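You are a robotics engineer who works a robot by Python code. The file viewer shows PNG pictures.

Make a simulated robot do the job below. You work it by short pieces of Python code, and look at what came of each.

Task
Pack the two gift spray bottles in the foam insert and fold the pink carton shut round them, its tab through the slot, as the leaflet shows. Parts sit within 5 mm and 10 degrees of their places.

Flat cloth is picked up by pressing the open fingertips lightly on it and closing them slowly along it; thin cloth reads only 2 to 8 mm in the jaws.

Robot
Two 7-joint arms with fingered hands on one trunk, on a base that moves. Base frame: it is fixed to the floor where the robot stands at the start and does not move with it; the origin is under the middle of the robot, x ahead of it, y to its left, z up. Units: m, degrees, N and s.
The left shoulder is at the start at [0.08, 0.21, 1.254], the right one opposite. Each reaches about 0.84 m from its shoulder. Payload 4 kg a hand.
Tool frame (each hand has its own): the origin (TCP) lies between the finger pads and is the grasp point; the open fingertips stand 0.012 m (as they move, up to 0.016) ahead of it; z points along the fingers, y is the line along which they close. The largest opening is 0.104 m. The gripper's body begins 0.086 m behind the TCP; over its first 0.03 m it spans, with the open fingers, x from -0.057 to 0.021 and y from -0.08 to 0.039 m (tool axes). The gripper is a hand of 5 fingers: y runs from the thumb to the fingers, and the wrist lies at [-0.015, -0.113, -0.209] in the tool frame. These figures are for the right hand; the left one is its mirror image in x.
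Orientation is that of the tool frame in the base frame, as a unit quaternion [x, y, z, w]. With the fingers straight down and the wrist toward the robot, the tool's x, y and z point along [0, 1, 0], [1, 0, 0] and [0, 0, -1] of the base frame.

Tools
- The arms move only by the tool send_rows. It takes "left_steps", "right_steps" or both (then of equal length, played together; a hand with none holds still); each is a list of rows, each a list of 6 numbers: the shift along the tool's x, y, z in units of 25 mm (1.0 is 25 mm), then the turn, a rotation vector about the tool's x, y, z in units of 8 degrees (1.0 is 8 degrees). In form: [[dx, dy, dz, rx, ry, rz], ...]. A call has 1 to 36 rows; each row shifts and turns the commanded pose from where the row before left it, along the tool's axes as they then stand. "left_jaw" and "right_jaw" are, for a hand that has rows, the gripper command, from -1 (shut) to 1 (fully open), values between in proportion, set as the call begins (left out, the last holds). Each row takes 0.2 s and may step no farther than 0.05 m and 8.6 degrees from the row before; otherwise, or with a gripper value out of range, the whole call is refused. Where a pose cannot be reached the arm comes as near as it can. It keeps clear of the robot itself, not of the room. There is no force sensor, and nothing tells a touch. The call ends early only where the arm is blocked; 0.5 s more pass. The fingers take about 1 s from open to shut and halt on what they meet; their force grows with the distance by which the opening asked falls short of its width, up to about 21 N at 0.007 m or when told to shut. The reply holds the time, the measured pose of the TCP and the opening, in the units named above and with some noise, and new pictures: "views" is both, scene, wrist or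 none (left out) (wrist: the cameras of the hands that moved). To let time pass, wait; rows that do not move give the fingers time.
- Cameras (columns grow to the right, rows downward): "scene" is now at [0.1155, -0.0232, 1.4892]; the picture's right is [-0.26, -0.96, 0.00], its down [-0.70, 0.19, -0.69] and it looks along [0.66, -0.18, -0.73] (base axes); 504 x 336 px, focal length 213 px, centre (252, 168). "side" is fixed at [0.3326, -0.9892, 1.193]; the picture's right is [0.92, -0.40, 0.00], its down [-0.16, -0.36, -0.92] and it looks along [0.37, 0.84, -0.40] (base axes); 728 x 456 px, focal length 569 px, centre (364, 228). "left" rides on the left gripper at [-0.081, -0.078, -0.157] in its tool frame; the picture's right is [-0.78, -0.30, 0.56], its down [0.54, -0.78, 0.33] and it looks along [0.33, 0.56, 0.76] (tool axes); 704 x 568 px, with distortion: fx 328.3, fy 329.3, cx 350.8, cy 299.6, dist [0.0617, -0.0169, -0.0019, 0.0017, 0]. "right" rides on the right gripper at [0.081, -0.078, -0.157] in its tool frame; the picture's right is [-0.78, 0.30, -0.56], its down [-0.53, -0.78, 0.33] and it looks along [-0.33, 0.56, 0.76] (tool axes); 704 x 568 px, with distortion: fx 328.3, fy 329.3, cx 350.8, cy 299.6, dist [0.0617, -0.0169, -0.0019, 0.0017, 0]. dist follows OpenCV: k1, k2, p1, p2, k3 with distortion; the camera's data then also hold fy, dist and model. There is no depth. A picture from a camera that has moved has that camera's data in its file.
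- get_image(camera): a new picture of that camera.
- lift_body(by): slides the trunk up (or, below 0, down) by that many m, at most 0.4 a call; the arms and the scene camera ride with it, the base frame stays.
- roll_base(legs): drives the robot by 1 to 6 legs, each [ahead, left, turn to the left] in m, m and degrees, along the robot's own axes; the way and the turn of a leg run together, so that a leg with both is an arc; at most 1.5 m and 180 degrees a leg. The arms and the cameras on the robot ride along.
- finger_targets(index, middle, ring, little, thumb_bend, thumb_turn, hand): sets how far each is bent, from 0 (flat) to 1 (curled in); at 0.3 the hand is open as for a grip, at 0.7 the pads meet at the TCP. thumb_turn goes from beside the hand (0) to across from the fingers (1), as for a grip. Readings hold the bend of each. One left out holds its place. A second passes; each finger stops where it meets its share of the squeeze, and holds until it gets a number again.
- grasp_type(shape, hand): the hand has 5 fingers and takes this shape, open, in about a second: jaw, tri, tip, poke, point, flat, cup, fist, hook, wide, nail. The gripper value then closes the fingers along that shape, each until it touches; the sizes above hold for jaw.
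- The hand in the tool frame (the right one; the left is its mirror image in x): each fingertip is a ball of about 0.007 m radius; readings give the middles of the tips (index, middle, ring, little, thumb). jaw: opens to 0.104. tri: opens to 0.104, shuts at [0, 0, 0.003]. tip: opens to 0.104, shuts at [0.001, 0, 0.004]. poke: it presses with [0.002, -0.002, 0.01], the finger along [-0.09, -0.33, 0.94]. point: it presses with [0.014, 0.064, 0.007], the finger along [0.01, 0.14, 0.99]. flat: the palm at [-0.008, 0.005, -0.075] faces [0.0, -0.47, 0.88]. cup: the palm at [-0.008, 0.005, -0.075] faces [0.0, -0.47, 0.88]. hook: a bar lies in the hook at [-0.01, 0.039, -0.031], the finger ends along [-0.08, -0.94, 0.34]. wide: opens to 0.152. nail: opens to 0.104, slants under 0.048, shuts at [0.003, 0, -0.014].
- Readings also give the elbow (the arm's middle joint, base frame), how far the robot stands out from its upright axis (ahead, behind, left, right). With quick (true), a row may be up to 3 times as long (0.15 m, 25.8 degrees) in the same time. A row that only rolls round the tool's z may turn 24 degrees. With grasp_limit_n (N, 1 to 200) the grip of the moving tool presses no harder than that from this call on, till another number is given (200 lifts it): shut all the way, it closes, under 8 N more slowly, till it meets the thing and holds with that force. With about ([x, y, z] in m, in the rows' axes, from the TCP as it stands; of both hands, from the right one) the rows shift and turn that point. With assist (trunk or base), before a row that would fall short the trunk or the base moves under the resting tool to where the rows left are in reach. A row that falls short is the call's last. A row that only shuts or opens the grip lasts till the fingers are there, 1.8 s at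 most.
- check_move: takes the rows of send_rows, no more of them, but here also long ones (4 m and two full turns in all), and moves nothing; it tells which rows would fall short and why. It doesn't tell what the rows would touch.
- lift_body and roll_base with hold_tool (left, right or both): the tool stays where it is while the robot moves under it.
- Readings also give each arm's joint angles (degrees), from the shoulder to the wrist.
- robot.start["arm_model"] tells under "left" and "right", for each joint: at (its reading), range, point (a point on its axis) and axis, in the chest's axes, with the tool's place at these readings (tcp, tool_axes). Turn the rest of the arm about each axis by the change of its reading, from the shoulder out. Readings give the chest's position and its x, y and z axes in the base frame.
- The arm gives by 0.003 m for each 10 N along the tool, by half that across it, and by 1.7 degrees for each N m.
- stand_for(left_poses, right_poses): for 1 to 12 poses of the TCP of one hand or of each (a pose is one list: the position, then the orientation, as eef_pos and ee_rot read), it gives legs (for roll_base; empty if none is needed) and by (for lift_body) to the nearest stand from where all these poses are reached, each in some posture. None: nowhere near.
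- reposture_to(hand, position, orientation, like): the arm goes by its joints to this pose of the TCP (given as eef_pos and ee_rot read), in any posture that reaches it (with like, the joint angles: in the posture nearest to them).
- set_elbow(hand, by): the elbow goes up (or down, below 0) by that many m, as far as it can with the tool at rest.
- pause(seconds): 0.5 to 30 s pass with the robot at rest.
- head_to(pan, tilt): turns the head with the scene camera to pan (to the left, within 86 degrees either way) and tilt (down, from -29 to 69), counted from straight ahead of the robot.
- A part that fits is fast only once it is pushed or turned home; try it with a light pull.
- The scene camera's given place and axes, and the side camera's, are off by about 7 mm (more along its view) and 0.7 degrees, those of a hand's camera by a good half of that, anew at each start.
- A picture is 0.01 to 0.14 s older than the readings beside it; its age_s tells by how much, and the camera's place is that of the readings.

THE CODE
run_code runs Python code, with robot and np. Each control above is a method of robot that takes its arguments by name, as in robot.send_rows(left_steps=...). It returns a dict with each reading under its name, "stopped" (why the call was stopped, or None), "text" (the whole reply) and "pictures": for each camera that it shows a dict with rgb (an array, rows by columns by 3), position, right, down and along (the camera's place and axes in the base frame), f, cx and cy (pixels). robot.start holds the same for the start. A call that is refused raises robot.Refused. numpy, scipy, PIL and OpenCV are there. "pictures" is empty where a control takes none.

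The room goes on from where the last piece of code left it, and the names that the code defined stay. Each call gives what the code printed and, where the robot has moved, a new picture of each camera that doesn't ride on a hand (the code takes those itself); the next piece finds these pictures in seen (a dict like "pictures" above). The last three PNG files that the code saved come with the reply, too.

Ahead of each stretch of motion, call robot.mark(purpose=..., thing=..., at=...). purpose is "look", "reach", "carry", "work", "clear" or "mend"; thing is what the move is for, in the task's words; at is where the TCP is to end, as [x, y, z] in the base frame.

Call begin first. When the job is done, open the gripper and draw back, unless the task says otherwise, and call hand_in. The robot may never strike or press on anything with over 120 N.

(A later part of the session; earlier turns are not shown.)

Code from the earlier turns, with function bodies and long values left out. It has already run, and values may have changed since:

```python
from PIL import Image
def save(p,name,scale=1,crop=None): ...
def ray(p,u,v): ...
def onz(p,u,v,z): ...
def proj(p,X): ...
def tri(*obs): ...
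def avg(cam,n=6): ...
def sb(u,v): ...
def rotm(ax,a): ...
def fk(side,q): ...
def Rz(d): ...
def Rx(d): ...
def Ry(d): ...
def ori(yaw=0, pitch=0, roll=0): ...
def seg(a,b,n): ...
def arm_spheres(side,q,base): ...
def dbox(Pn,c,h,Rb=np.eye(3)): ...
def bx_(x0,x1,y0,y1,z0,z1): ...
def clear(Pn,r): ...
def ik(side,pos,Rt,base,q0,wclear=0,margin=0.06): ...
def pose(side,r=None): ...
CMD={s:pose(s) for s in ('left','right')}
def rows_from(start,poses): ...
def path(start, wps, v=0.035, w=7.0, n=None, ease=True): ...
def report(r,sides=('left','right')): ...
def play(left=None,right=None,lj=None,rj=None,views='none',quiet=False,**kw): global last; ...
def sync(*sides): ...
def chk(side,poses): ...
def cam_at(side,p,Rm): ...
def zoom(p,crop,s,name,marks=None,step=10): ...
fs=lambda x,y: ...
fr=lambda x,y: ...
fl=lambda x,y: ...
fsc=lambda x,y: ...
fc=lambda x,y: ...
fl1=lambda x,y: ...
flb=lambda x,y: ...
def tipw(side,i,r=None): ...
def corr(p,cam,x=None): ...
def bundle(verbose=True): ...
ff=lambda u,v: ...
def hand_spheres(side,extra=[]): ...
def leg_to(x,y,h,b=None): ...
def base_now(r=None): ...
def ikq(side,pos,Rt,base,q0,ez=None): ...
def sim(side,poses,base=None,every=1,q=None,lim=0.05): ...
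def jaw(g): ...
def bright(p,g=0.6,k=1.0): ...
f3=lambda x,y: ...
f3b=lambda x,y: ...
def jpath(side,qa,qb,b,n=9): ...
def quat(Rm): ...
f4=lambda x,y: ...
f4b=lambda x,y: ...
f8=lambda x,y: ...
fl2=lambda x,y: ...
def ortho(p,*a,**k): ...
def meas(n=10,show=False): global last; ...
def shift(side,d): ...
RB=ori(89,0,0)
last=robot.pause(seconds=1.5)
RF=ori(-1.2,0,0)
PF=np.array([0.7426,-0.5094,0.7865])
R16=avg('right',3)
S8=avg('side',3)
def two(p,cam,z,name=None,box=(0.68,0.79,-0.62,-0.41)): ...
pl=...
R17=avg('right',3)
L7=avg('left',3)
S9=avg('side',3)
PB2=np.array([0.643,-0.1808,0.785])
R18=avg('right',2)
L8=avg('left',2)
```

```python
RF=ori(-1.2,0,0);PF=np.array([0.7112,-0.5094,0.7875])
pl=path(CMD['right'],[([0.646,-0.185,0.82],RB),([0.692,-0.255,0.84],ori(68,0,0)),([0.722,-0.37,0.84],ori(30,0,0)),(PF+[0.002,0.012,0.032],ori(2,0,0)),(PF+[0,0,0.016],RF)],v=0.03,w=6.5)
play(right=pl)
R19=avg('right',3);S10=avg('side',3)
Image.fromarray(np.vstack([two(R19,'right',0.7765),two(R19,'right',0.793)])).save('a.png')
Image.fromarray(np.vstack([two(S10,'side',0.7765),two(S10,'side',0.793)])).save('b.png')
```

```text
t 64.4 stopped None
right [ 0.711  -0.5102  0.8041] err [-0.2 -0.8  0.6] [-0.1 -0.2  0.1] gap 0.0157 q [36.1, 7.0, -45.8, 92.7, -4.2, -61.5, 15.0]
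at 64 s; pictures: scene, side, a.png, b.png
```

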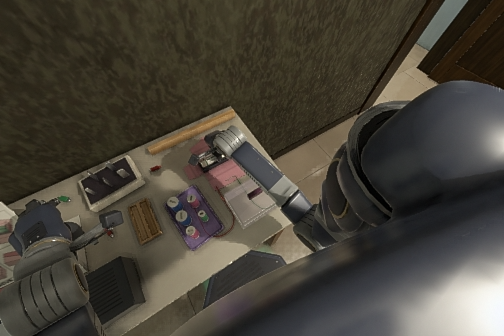

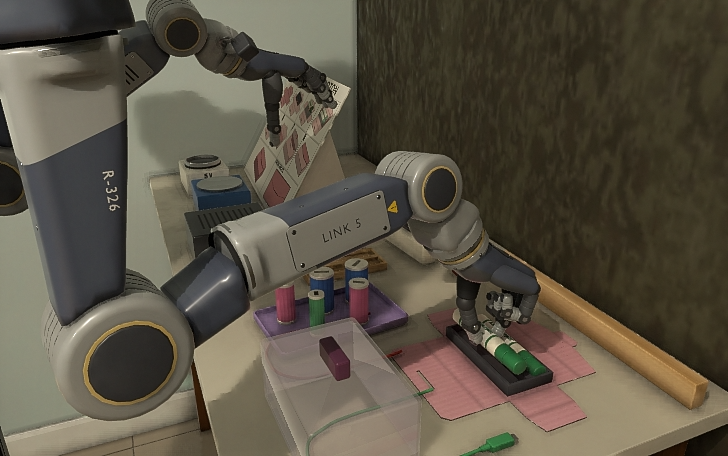

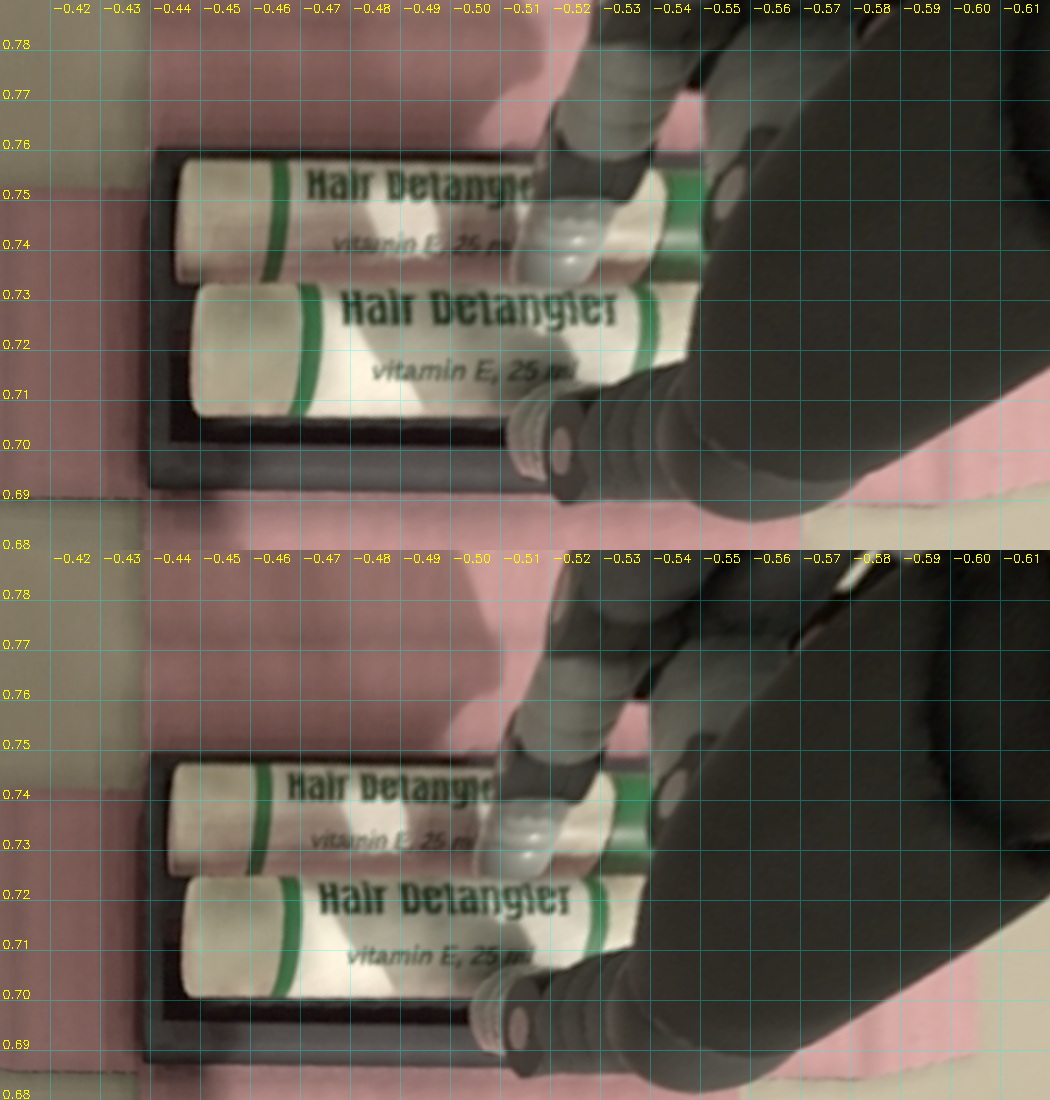

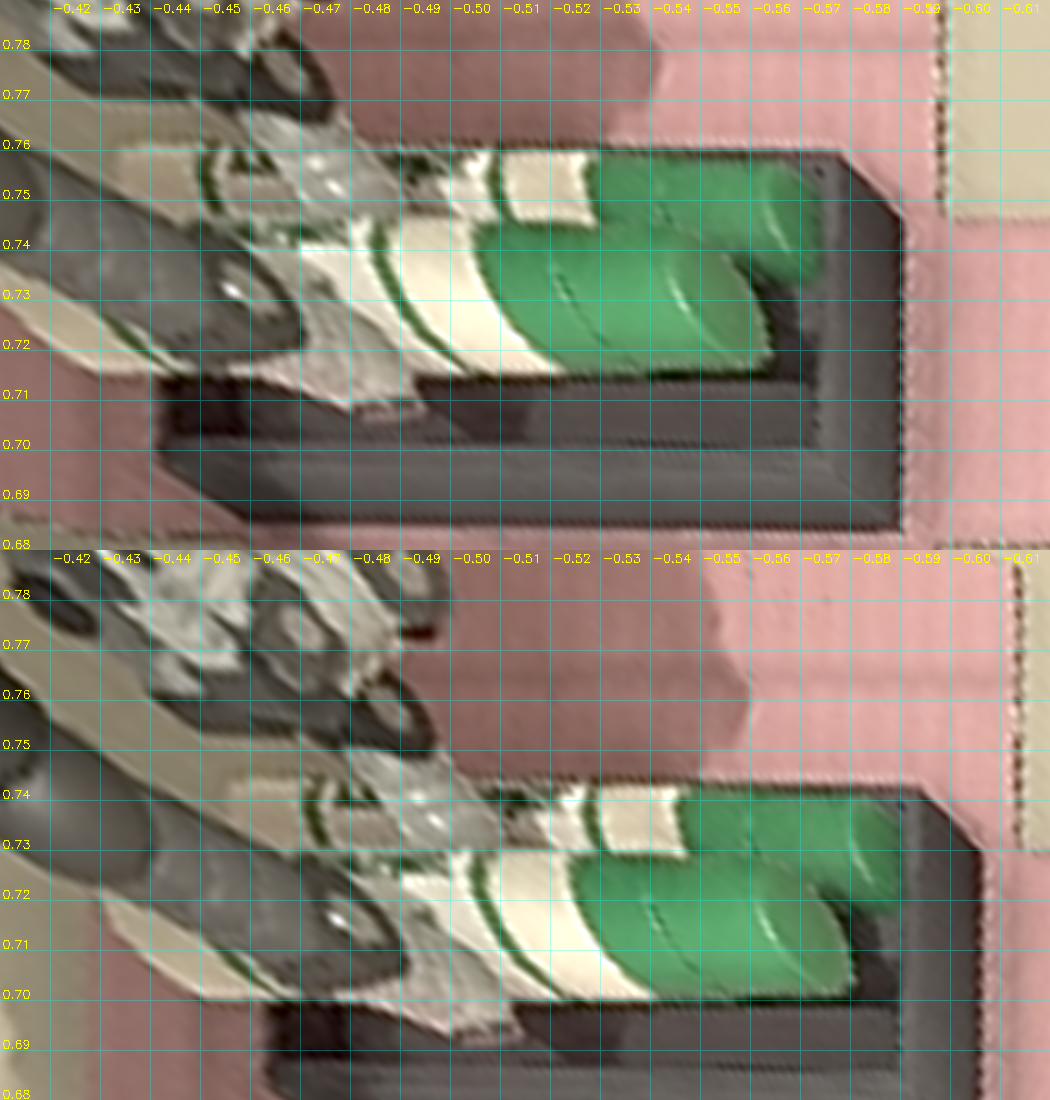

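```python
PF=np.array([0.7104,-0.5086,0.788])
play(right=[(PF+[0,0,0.012],RF),(PF+[0,0,0.007],RF),(PF+[0,0,0.002],RF),(PF,RF)])
robot.mark(purpose='clear',thing='gift spray bottle',at=[0.715,-0.56,0.85])
play(right=[(PF+[-0.001,0,0.001],RF),(PF+[-0.0015,0,0.002],RF),(PF+[-0.0015,0,0.003],RF)],rj=jaw(0.0225))
play(right=path(CMD['right'],[(PF+[-0.002,0,0.02],RF),([0.715,-0.575,0.85],ori(22,0,0))],v=0.03))
R20=avg('right',3);S11=avg('side',3)
Image.fromarray(np.vstack([two(R20,'right',0.7765),two(S11,'side',0.7765)])).save('a.png')
zoom(bright(S11,0.7,1.3),(420,280,610,440),7,'b.png')
```

```text
t 65.5 stopped None
right [ 0.7123 -0.5081  0.7887] err [1.9 0.5 0.7] [-0.  -0.3  0.1] gap 0.0159 q [35.9, 6.3, -45.6, 90.3, -4.8, -58.4, 15.2]
t 66.6 stopped None
right [ 0.7089 -0.5095  0.7888] err [-0.  -0.9 -2.2] [-0.  -0.2  0.1] gap 0.0224 q [36.1, 5.8, -45.5, 90.9, -5.0, -58.8, 14.9]
t 68.3 stopped None
right [ 0.7162 -0.5762  0.8489] err [ 1.2 -1.2 -1.1] [0.  0.  0.2] gap 0.023 q [50.4, 15.3, -43.2, 94.5, 26.5, -71.9, -25.8]
at 68 s; pictures: scene, side, a.png, b.png
```

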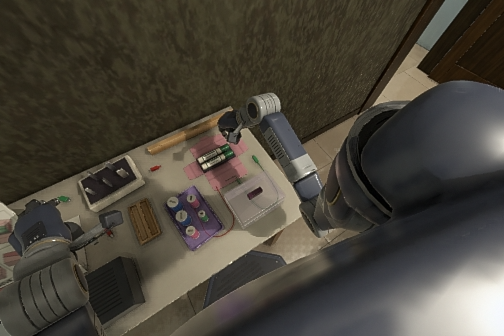

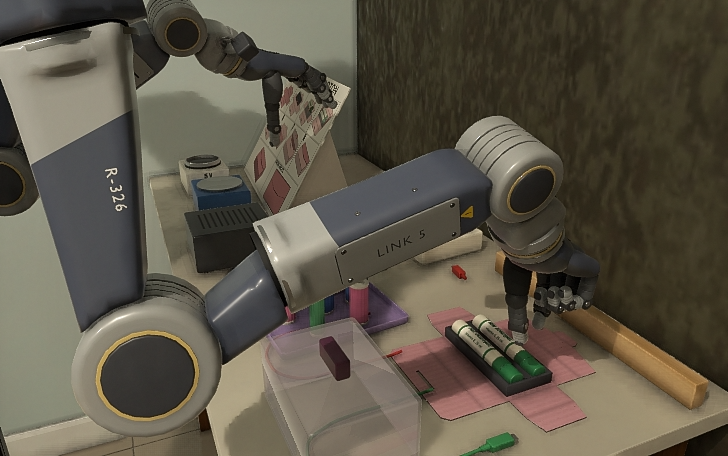

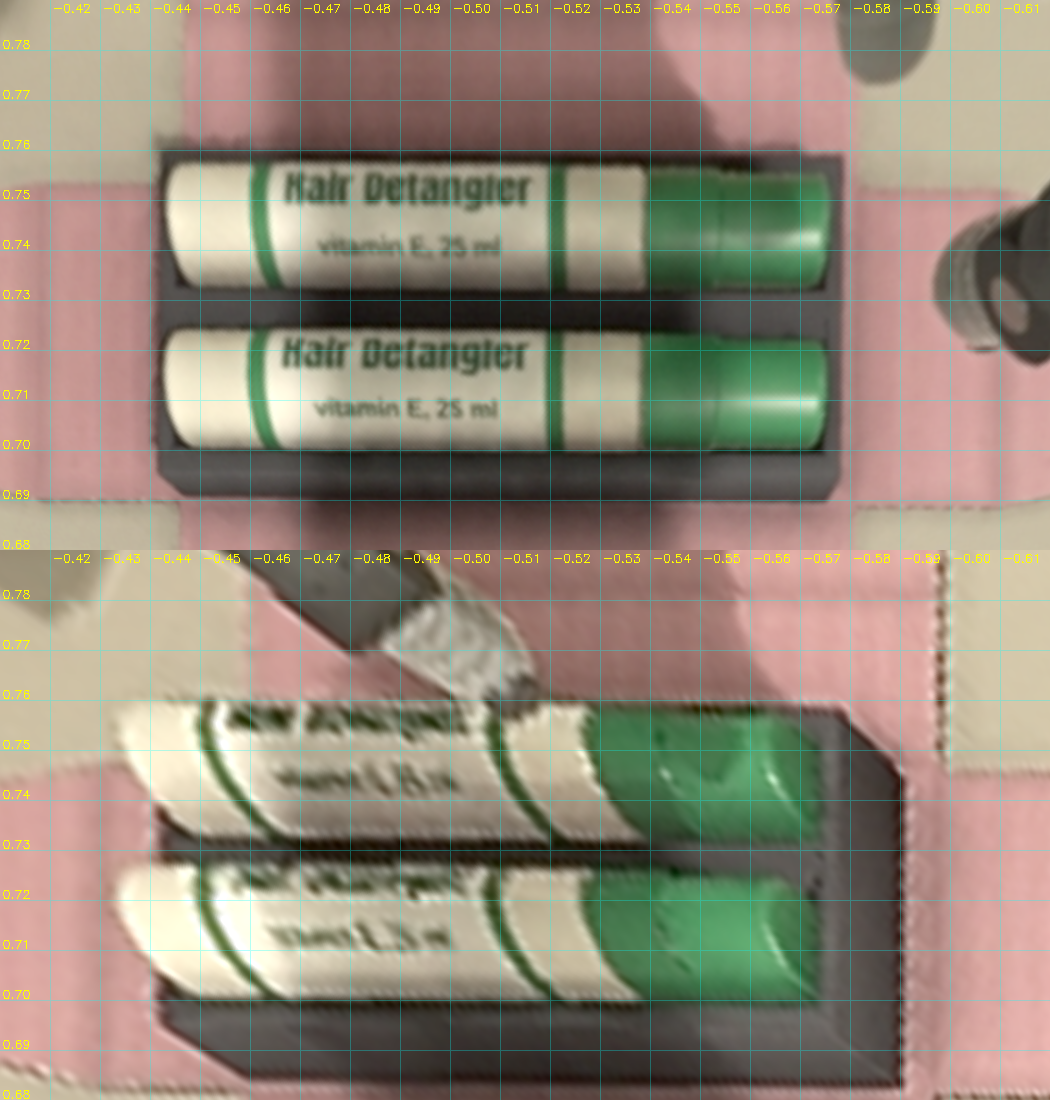

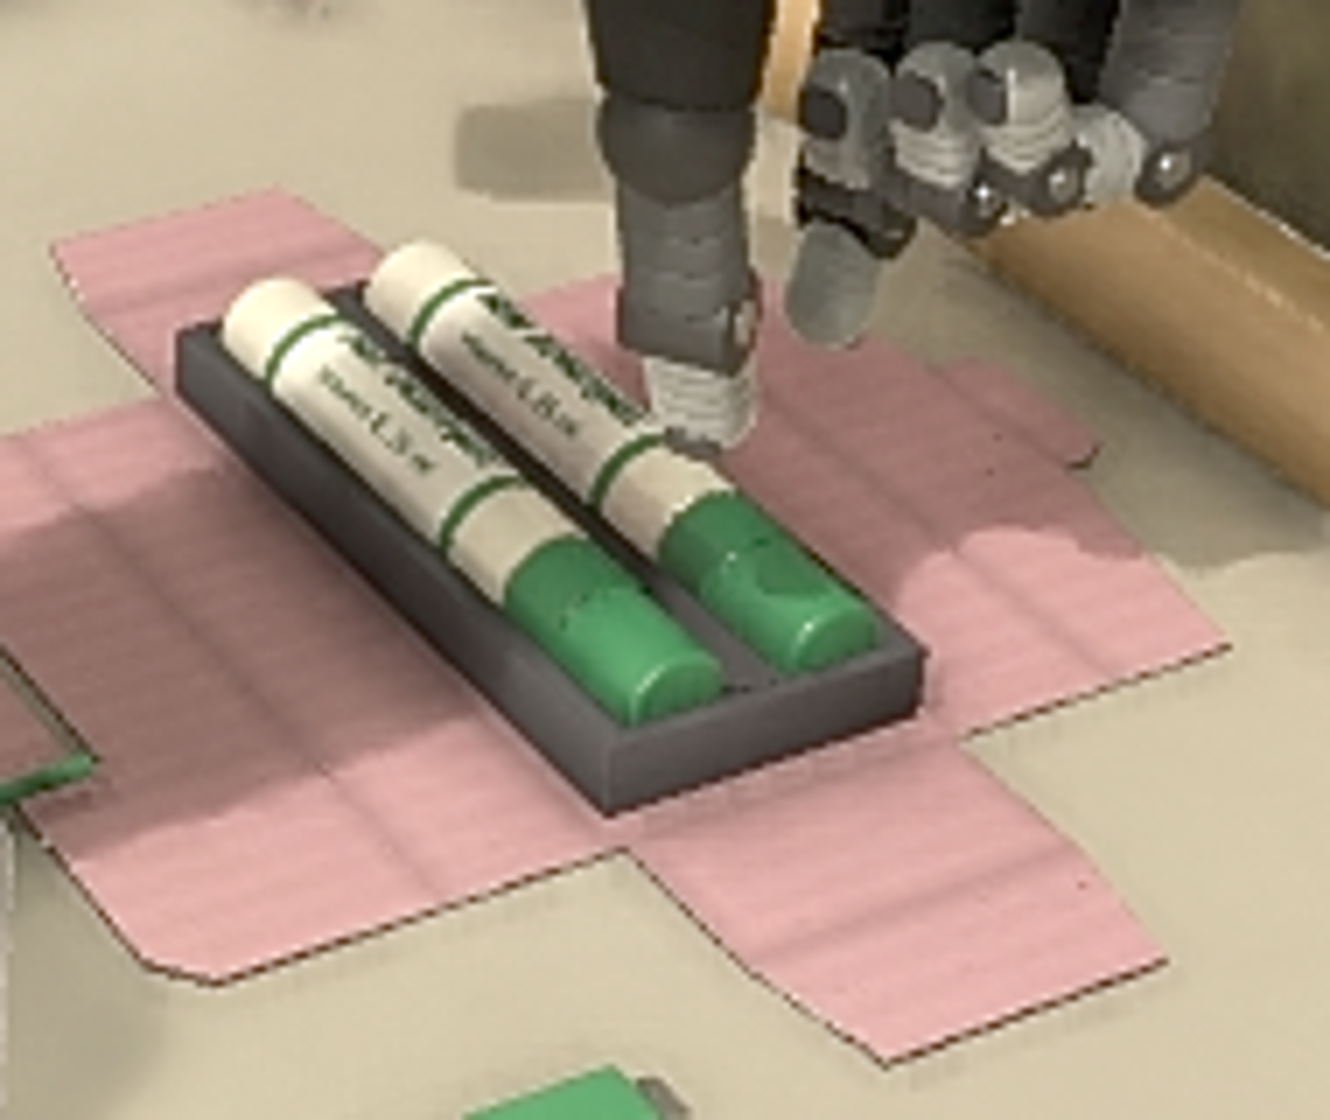

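```python
robot.mark(purpose='reach',thing='pink carton, right end flap',at=[0.726,-0.635,0.765])
last=robot.grasp_type(shape='nail',hand='right');print(last['right_fingertips'],last['right_bend'],last['right_finger_gap'])
pl=path(CMD['right'],[([0.726,-0.635,0.825],ori(60,10,0))],v=0.03,w=7.8)
sim('right',pl,None,3)
play(right=pl,rj=jaw(0.03),grasp_limit_n=10)
print(last['right_fingertips'],last['right_bend'])
R21=avg('right',6);S12=avg('side',6)
c=corr(S12,'side');print(proj(c,[tipw('right',0),tipw('right',4)]))
zoom(bright(R21,0.7,1.3),(250,250,450,450),6,'a.png')
zoom(bright(S12,0.7,1.3),(500,290,660,440),8,'b.png')
```

```text
[[-0.0001, 0.0568, 0.0019], [-0.0091, -0.004, -0.0475], [-0.0252, -0.0066, -0.056], [-0.0359, -0.0078, -0.0607], [-0.0006, -0.058, 0.0024]] [0.32, 0.93, 0.95, 0.96, 0.33, 1.0] 0.0917
0 [ 0.716  -0.5804  0.8478] [ 51.  16. -43.  92.  30. -71. -31.] elb [ 0.33 -0.63  0.96] 0.0 0.0 {}
3 [ 0.7219 -0.6125  0.8344] [ 55.  24. -40.  78.  53. -75. -62.] elb [ 0.35 -0.66  0.97] 0.0 0.0 {}
6 [ 0.726 -0.635  0.825] [ 54.  32. -38.  64.  65. -81. -81.] elb [ 0.38 -0.69  0.99] 0.0 0.0 {}
t 72.8 stopped None
right [ 0.7273 -0.6349  0.8237] err [ 1.3  0.1 -1.3] [ 0.1 -0.3  0.1] gap 0.0304 q [54.2, 31.8, -38.1, 64.5, 65.6, -81.6, -81.8]
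[[0.0018, 0.0216, -0.0141], [-0.0091, -0.0043, -0.0483], [-0.0249, -0.0065, -0.0555], [-0.0361, -0.0081, -0.0624], [0.0011, -0.0222, -0.0142]] [0.71, 0.93, 0.95, 0.96, 0.5, 1.0]
[[569.0615 349.4708]
 [578.8265 381.2773]]
at 73 s; pictures: scene, side, a.png, b.png
```

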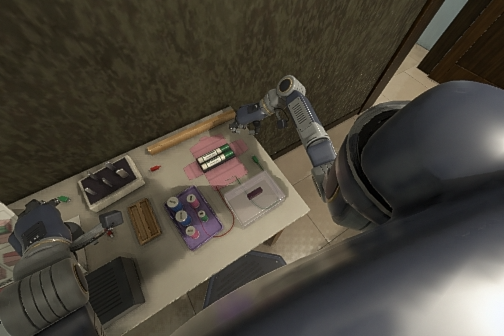

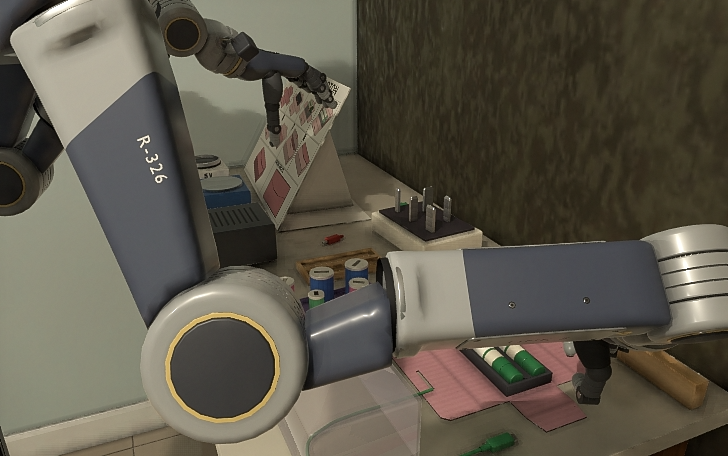

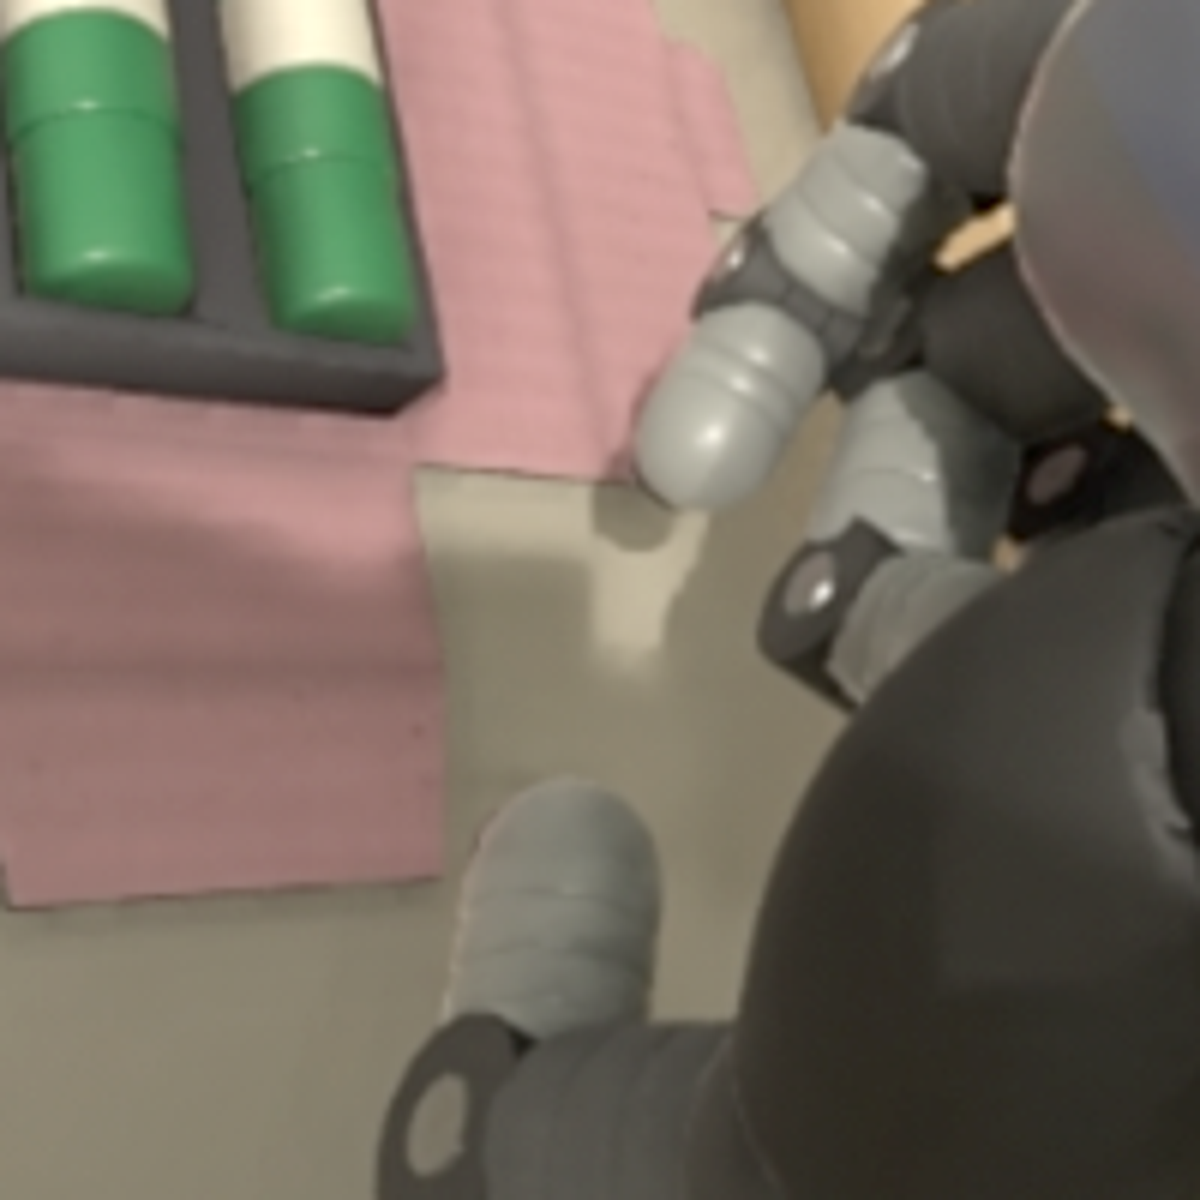

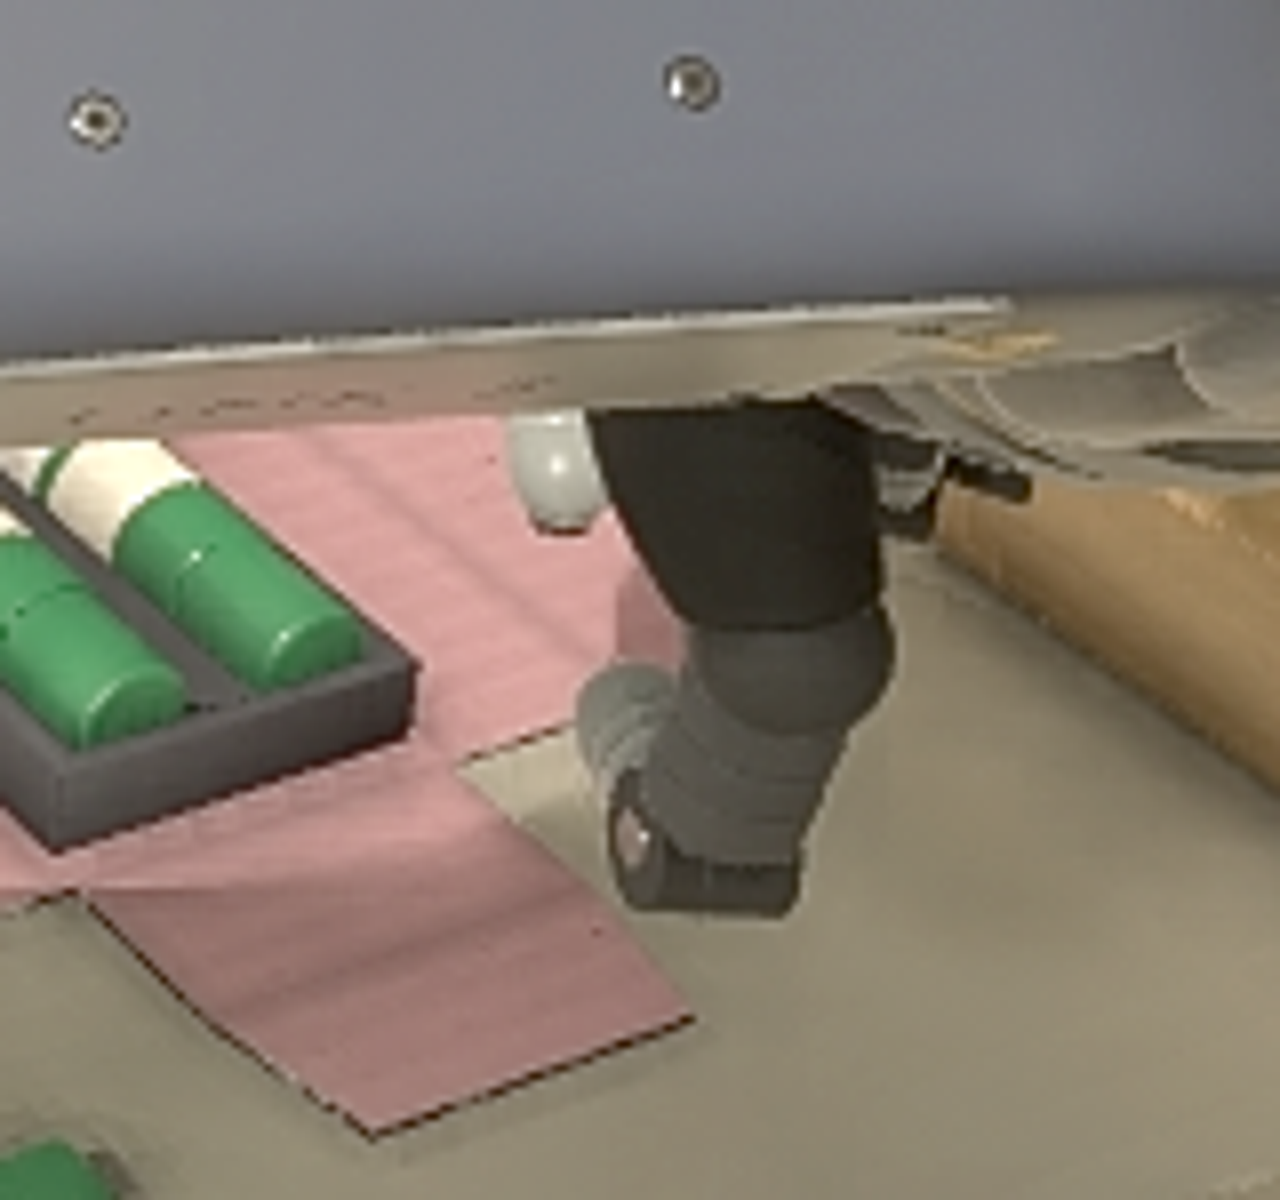

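```python
c=corr(R21,'right');cs=corr(S12,'side');tp,tR=pose('right')
def tool(X): return tR.T@(X-tp)
X,e=tri((c,250+440/6,250+1120/6),(cs,500+633/8,290+833/8));print('thumb IP rivet',tool(X),e)
X,e=tri((c,250+565/6,250+868/6),(cs,500+630/8,290+717/8));print('thumb tip',tool(X),e)
X,e=tri((c,250+705/6,250+440/6),(cs,500+560/8,290+478/8));print('index tip',tool(X),e)
def ontx(p,u,v,x):
    o,d=ray(p,u,v);o=tool(o);d=tR.T@d;return o+d*(x-o[0])/d[0]
print('thumb IP',ontx(c,250+440/6,250+1120/6,0.0105),'tip',ontx(c,250+565/6,250+868/6,0.001))
print('index DIP',ontx(c,250+735/6,250+265/6,0.011),'tip',ontx(c,250+705/6,250+440/6,0.0018),'PIP',ontx(c,250+893/6,250+55/6,0.014))
print(tool(c['position']))
```

```text
thumb IP rivet [ 0.0075 -0.0451 -0.021 ] [0.0007, 0.0007]
thumb tip [ 0.0019 -0.0222 -0.0162] [0.0005, 0.0005]
index tip [-0.0002  0.0244 -0.0109] [0.0001, 0.0001]
thumb IP [ 0.0105 -0.0463 -0.0254] tip [ 0.001  -0.0214 -0.0135]
index DIP [ 0.011   0.0322 -0.0261] tip [ 0.0018  0.022  -0.0144] PIP [ 0.014   0.0445 -0.0473]
[ 0.0791 -0.0757 -0.1589]
at 73 s; pictures: none, as the robot has not moved
```

```python
def at(tipl,X,Rm): return (np.array(X,float)-Rm@np.array(tipl),Rm)
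NAIL_T={'right':np.array([0.001,-0.0192,-0.0037]),'left':np.array([-0.001,-0.0192,-0.0037])}
IDX={'right':np.array([0.0018,0.0216,-0.0141]),'left':np.array([-0.0018,0.0216,-0.0141])}
THB={'right':np.array([0.0011,-0.0222,-0.0142]),'left':np.array([-0.0011,-0.0222,-0.0142])}
RR=ori(89.4,10,0);RL=ori(-90.6,10,0)
hl=at(IDX['left'],[0.7275,-0.463,0.803],RL);hr=at(NAIL_T['right'],[0.726,-0.651,0.772],RR)
robot.mark(purpose='reach',thing='pink carton (left hand holds it, right hand at the end flap)',at=list(map(float,hr[0])))
last=robot.grasp_type(shape='nail',hand='left')
shift('left',(pose('left')[0]-CMD['left'][0])*0.5)
pll=path(CMD['left'],[([0.67,-0.30,0.93],ori(-35,16,0)),([0.72,-0.42,0.85],ori(-80,11,0)),hl],v=0.04,w=7.8)
plr=path(CMD['right'],[([0.726,-0.633,0.80],ori(84,10,0)),hr],v=0.02,w=6)
sim('left',pll,None,3,lim=0.04);sim('right',plr,None,3,lim=0.04)
r=robot.check_move(left_steps=rows_from(CMD['left'],pll),right_steps=rows_from(CMD['right'],plr+[plr[-1]]*(len(pll)-len(plr))));print(r['text'][:500])
```

```text
0 [ 0.6153 -0.146   0.9953] [ -9. -12.  -4. 136. -23. -69.  21.] elb [ 0.2  -0.13  0.97] 0.0 0.0 {}
3 [ 0.641  -0.2214  0.9671] [-11.  -7.  -2. 127.  -2. -65.   1.] elb [ 0.23 -0.13  0.96] 0.0 0.0 {}
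6 [ 0.6666 -0.2912  0.9346] [-11.   3.  -1. 113.  19. -66. -21.] elb [ 0.28 -0.14  0.95] 0.0 0.0 {}
9 [ 0.6934 -0.3571  0.9015] [-12.  16.  -4.  93.  34. -70. -42.] elb [ 0.34 -0.15  0.96] 0.0 0.0 {}
12 [ 0.7179 -0.4148  0.8567] [-14.  31.  -7.  65.  46. -72. -64.] elb [ 0.42 -0.17  0.99] 0.0 0.0 {}
15 [ 0.7295 -0.4442  0.7854] [-18.  44.  -7.  33.  53. -67. -87.] elb [ 0.47 -0.19  1.02] 0.0 0.0 {}
0 [ 0.726  -0.6349  0.8245] [ 53.  34. -38.  62.  67. -83. -84.] elb [ 0.38 -0.69  1.  ] 0.0 0.0 {}
3 [ 0.726  -0.6334  0.8061] [  45.   43.  -39.   44.   72.  -89. -102.] elb [ 0.43 -0.7   1.02] 0.0 0.0 {}
6 [ 0.7272 -0.6315  0.7717] [  37.   49.  -39.   25.   75.  -89. -117.] elb [ 0.46 -0.7   1.05] 0.0 0.0 {'table': 0.03}
every row is in reach
left fingertips at the last pose, as now bent (base frame): [[0.729, -0.501, 0.794], [0.739, -0.431, 0.831], [0.755, -0.427, 0.839], [0.766, -0.424, 0.845], [0.73, -0.385, 0.773]]
right fingertips at the last pose, as now bent (base frame): [[0.727, -0.612, 0.788], [0.738, -0.644, 0.817], [0.753, -0.648, 0.824], [0.764, -0.65, 0.831], [0.727, -0.657, 0.782]]
at 76 s; pictures: scene, side
```

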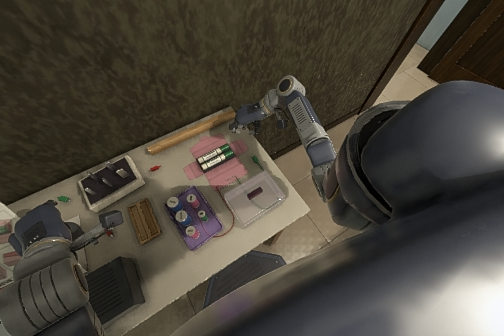

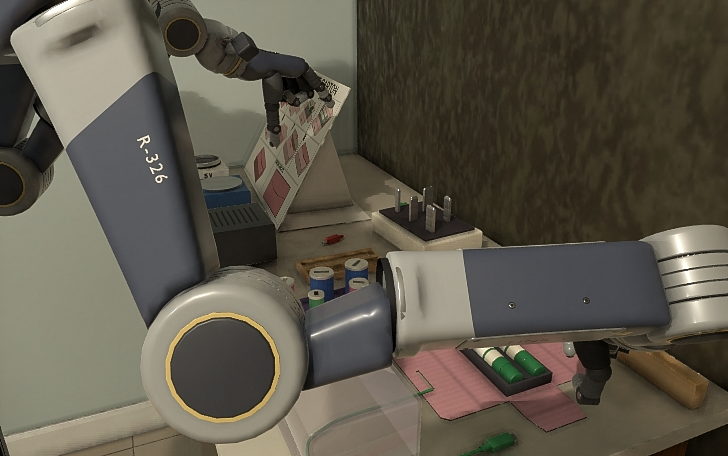

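```python
z0=last['chest position'][2]
last=robot.lift_body(by=-0.035);dz=last['chest position'][2]-z0;print(dz)
shift('left',[0,0,-0.035]);shift('right',[0,0,-0.035]);report(last)
pll=path(CMD['left'],[([0.67,-0.30,0.915],ori(-35,16,0)),([0.72,-0.42,0.845],ori(-80,11,0)),hl],v=0.04,w=7.8)
plr=path(CMD['right'],[hr],v=0.01,w=3)
sim('left',pll,None,5,lim=0.04);sim('right',plr,None,5,lim=0.04)
play(left=pll,right=plr,lj=jaw(0.03))
print(last['left_fingertips'],last['right_fingertips'])
R22=avg('right',4);L9=avg('left',4)
save(bright(R22,0.7,1.2),'a.png',1.7);save(bright(L9,0.7,1.2),'b.png',1.7)
```

```text
-0.0343
t 78.8 stopped None
left [ 0.6119 -0.1331  0.9648] err [ 0.9 -0.2  0.3] [ 0.1 -0.  -0.1] gap 0.0977 q [-9.2, -13.3, -3.7, 137.0, -25.8, -69.5, 24.2]
right [ 0.7269 -0.6348  0.7887] err [ 0.9  0.2 -1.3] [ 0.1 -0.1  0.1] gap 0.0302 q [54.8, 32.0, -39.6, 64.0, 66.4, -80.7, -81.9]
0 [ 0.6153 -0.1459  0.9621] [-10. -12.  -4. 136. -23. -70.  21.] elb [ 0.2  -0.13  0.93] 0.0 0.0 {}
5 [ 0.6577 -0.2676  0.9276] [-11.   1.  -2. 121.  11. -69. -12.] elb [ 0.27 -0.14  0.92] 0.0 0.0 {}
10 [ 0.7013 -0.3755  0.8817] [-12.  22.  -5.  89.  37. -74. -45.] elb [ 0.38 -0.16  0.93] 0.0 0.0 {}
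15 [ 0.7295 -0.4442  0.7854] [-17.  43.  -8.  41.  52. -71. -81.] elb [ 0.47 -0.19  0.99] 0.0 0.0 {}
0 [ 0.7261 -0.6348  0.7891] [ 54.  33. -40.  63.  67. -81. -83.] elb [ 0.38 -0.69  0.96] 0.0 0.0 {}
5 [ 0.7266 -0.6332  0.7805] [ 49.  40. -41.  50.  72. -87. -96.] elb [ 0.41 -0.7   0.98] 0.0 0.0 {'table': 0.039}
10 [ 0.7272 -0.6316  0.7723] [  42.   47.  -42.   37.   75.  -92. -109.] elb [ 0.45 -0.71  1.01] 0.0 0.0 {'table': 0.031}
11 [ 0.7272 -0.6315  0.7717] [  41.   48.  -42.   35.   75.  -92. -110.] elb [ 0.45 -0.71  1.01] 0.0 0.0 {'table': 0.03}
t 85.0 stopped None
left [ 0.7297 -0.4429  0.7851] err [ 0.2  1.3 -0.3] [ 0.2 -0.2  0.2] gap 0.0299 q [-16.8, 41.7, -8.7, 42.8, 52.0, -71.2, -80.4]
right [ 0.7283 -0.6319  0.7702] err [ 1.1 -0.4 -1.5] [-0.1 -0.1 -0.1] gap 0.0302 q [42.0, 47.0, -41.0, 37.2, 74.2, -92.4, -109.3]
[[-0.0023, 0.0218, -0.013], [0.0088, -0.0041, -0.047], [0.0249, -0.0067, -0.0549], [0.0381, -0.0082, -0.0616], [-0.0015, -0.0231, -0.015]] [[0.0017, 0.0222, -0.0132], [-0.0093, -0.0043, -0.0469], [-0.0249, -0.0065, -0.0555], [-0.0361, -0.0081, -0.0624], [0.0011, -0.0222, -0.0142]]
at 85 s; pictures: scene, side, a.png, b.png
```

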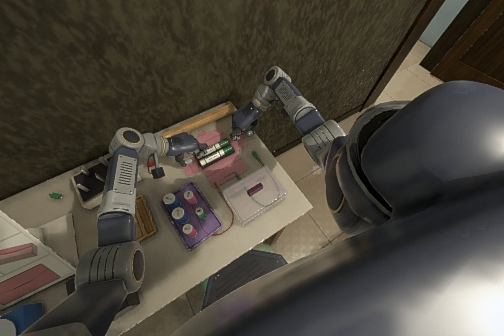

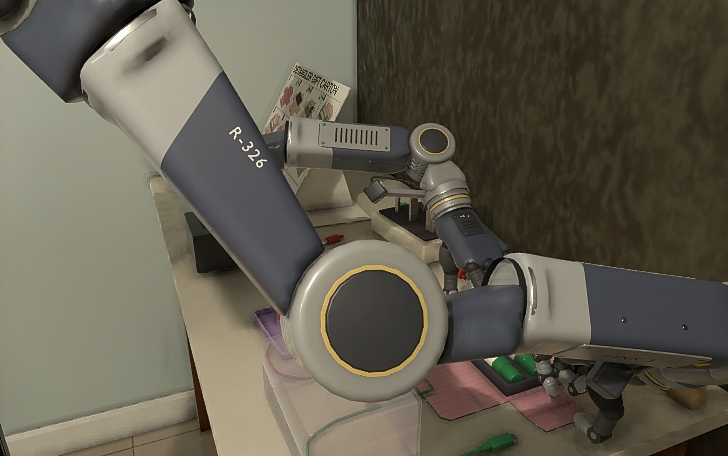

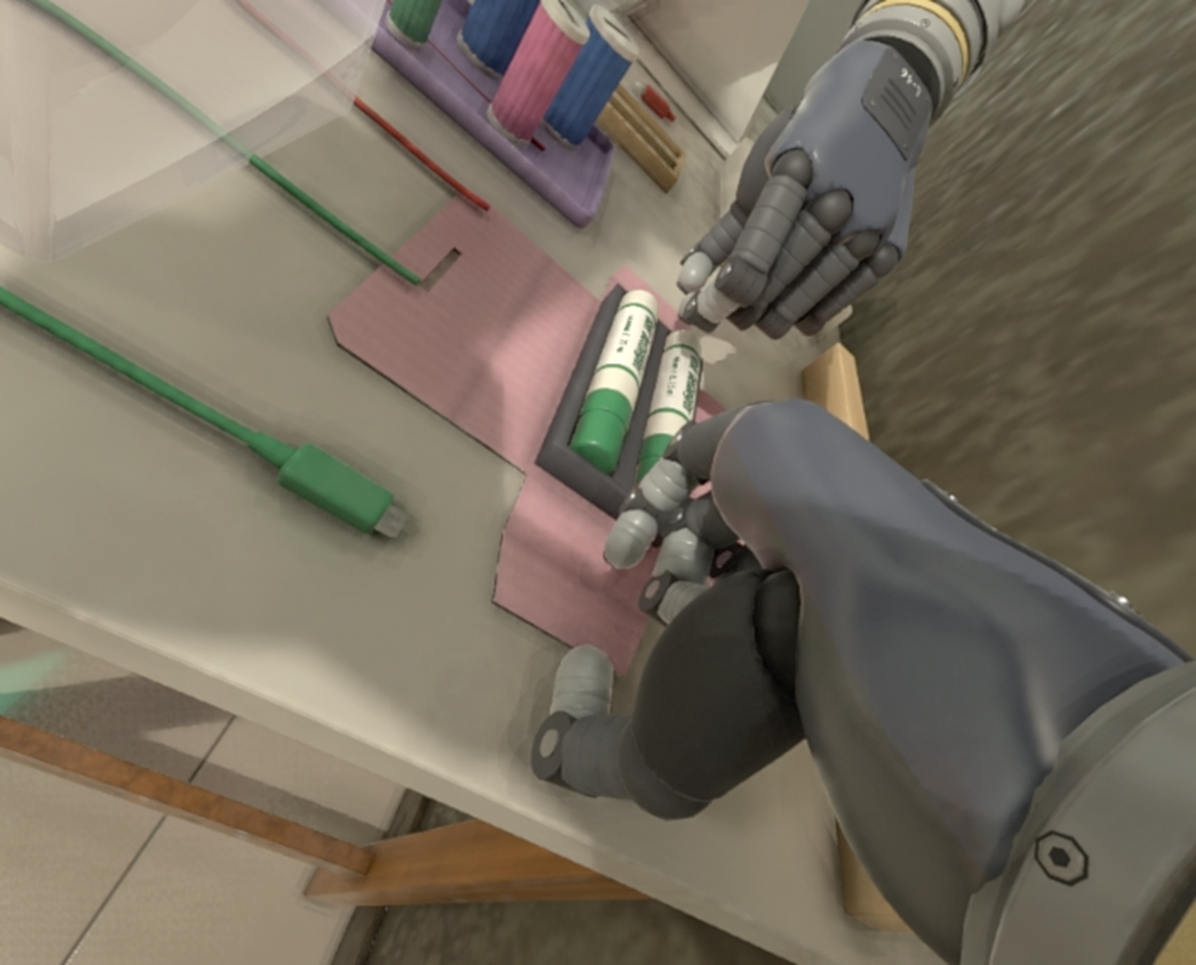

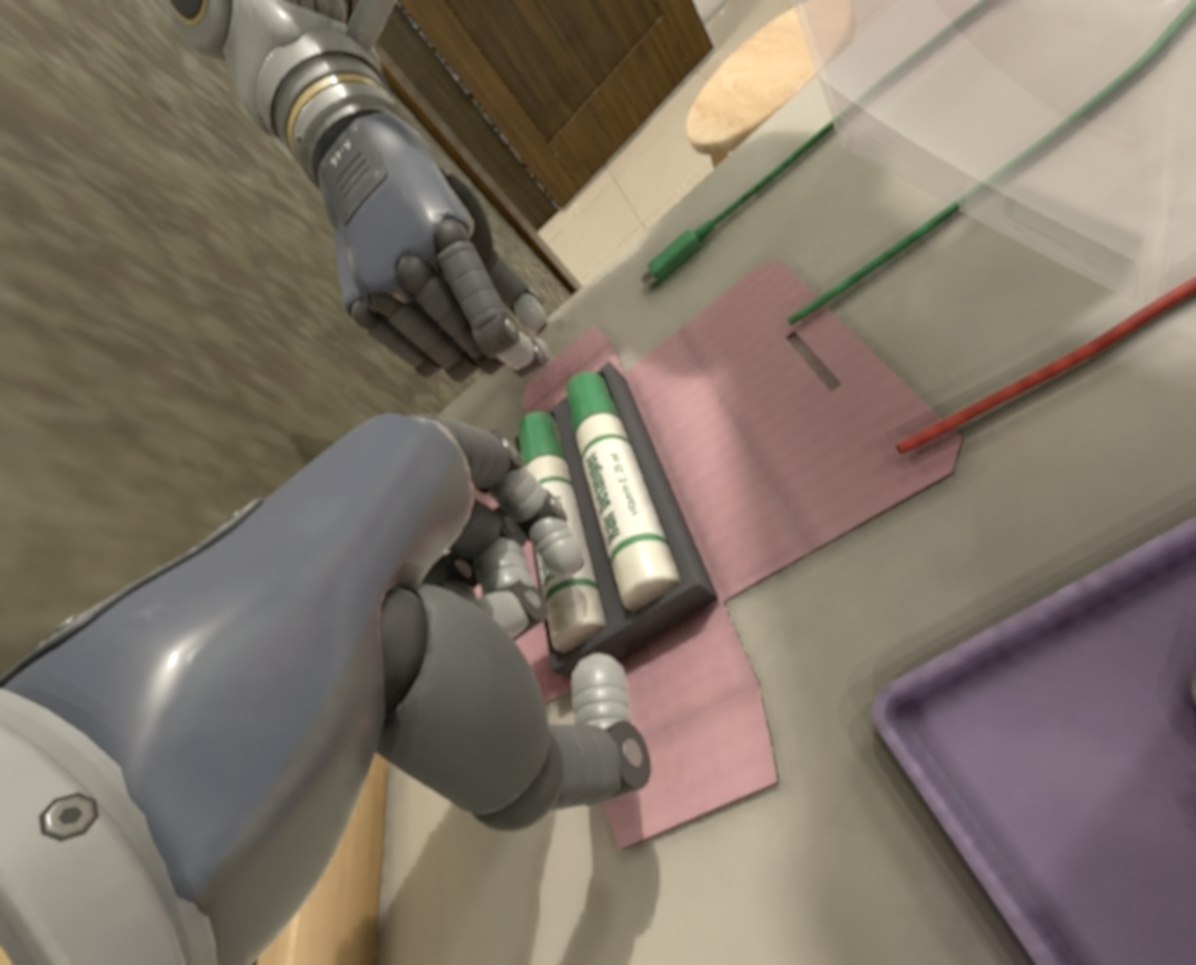

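```python
zoom(bright(R22,0.7,1.2),(180,100,440,440),4,'a.png')
zoom(bright(L9,0.7,1.2),(280,140,590,520),4,'b.png')
```

```text
at 85 s; pictures: a.png, b.png
```

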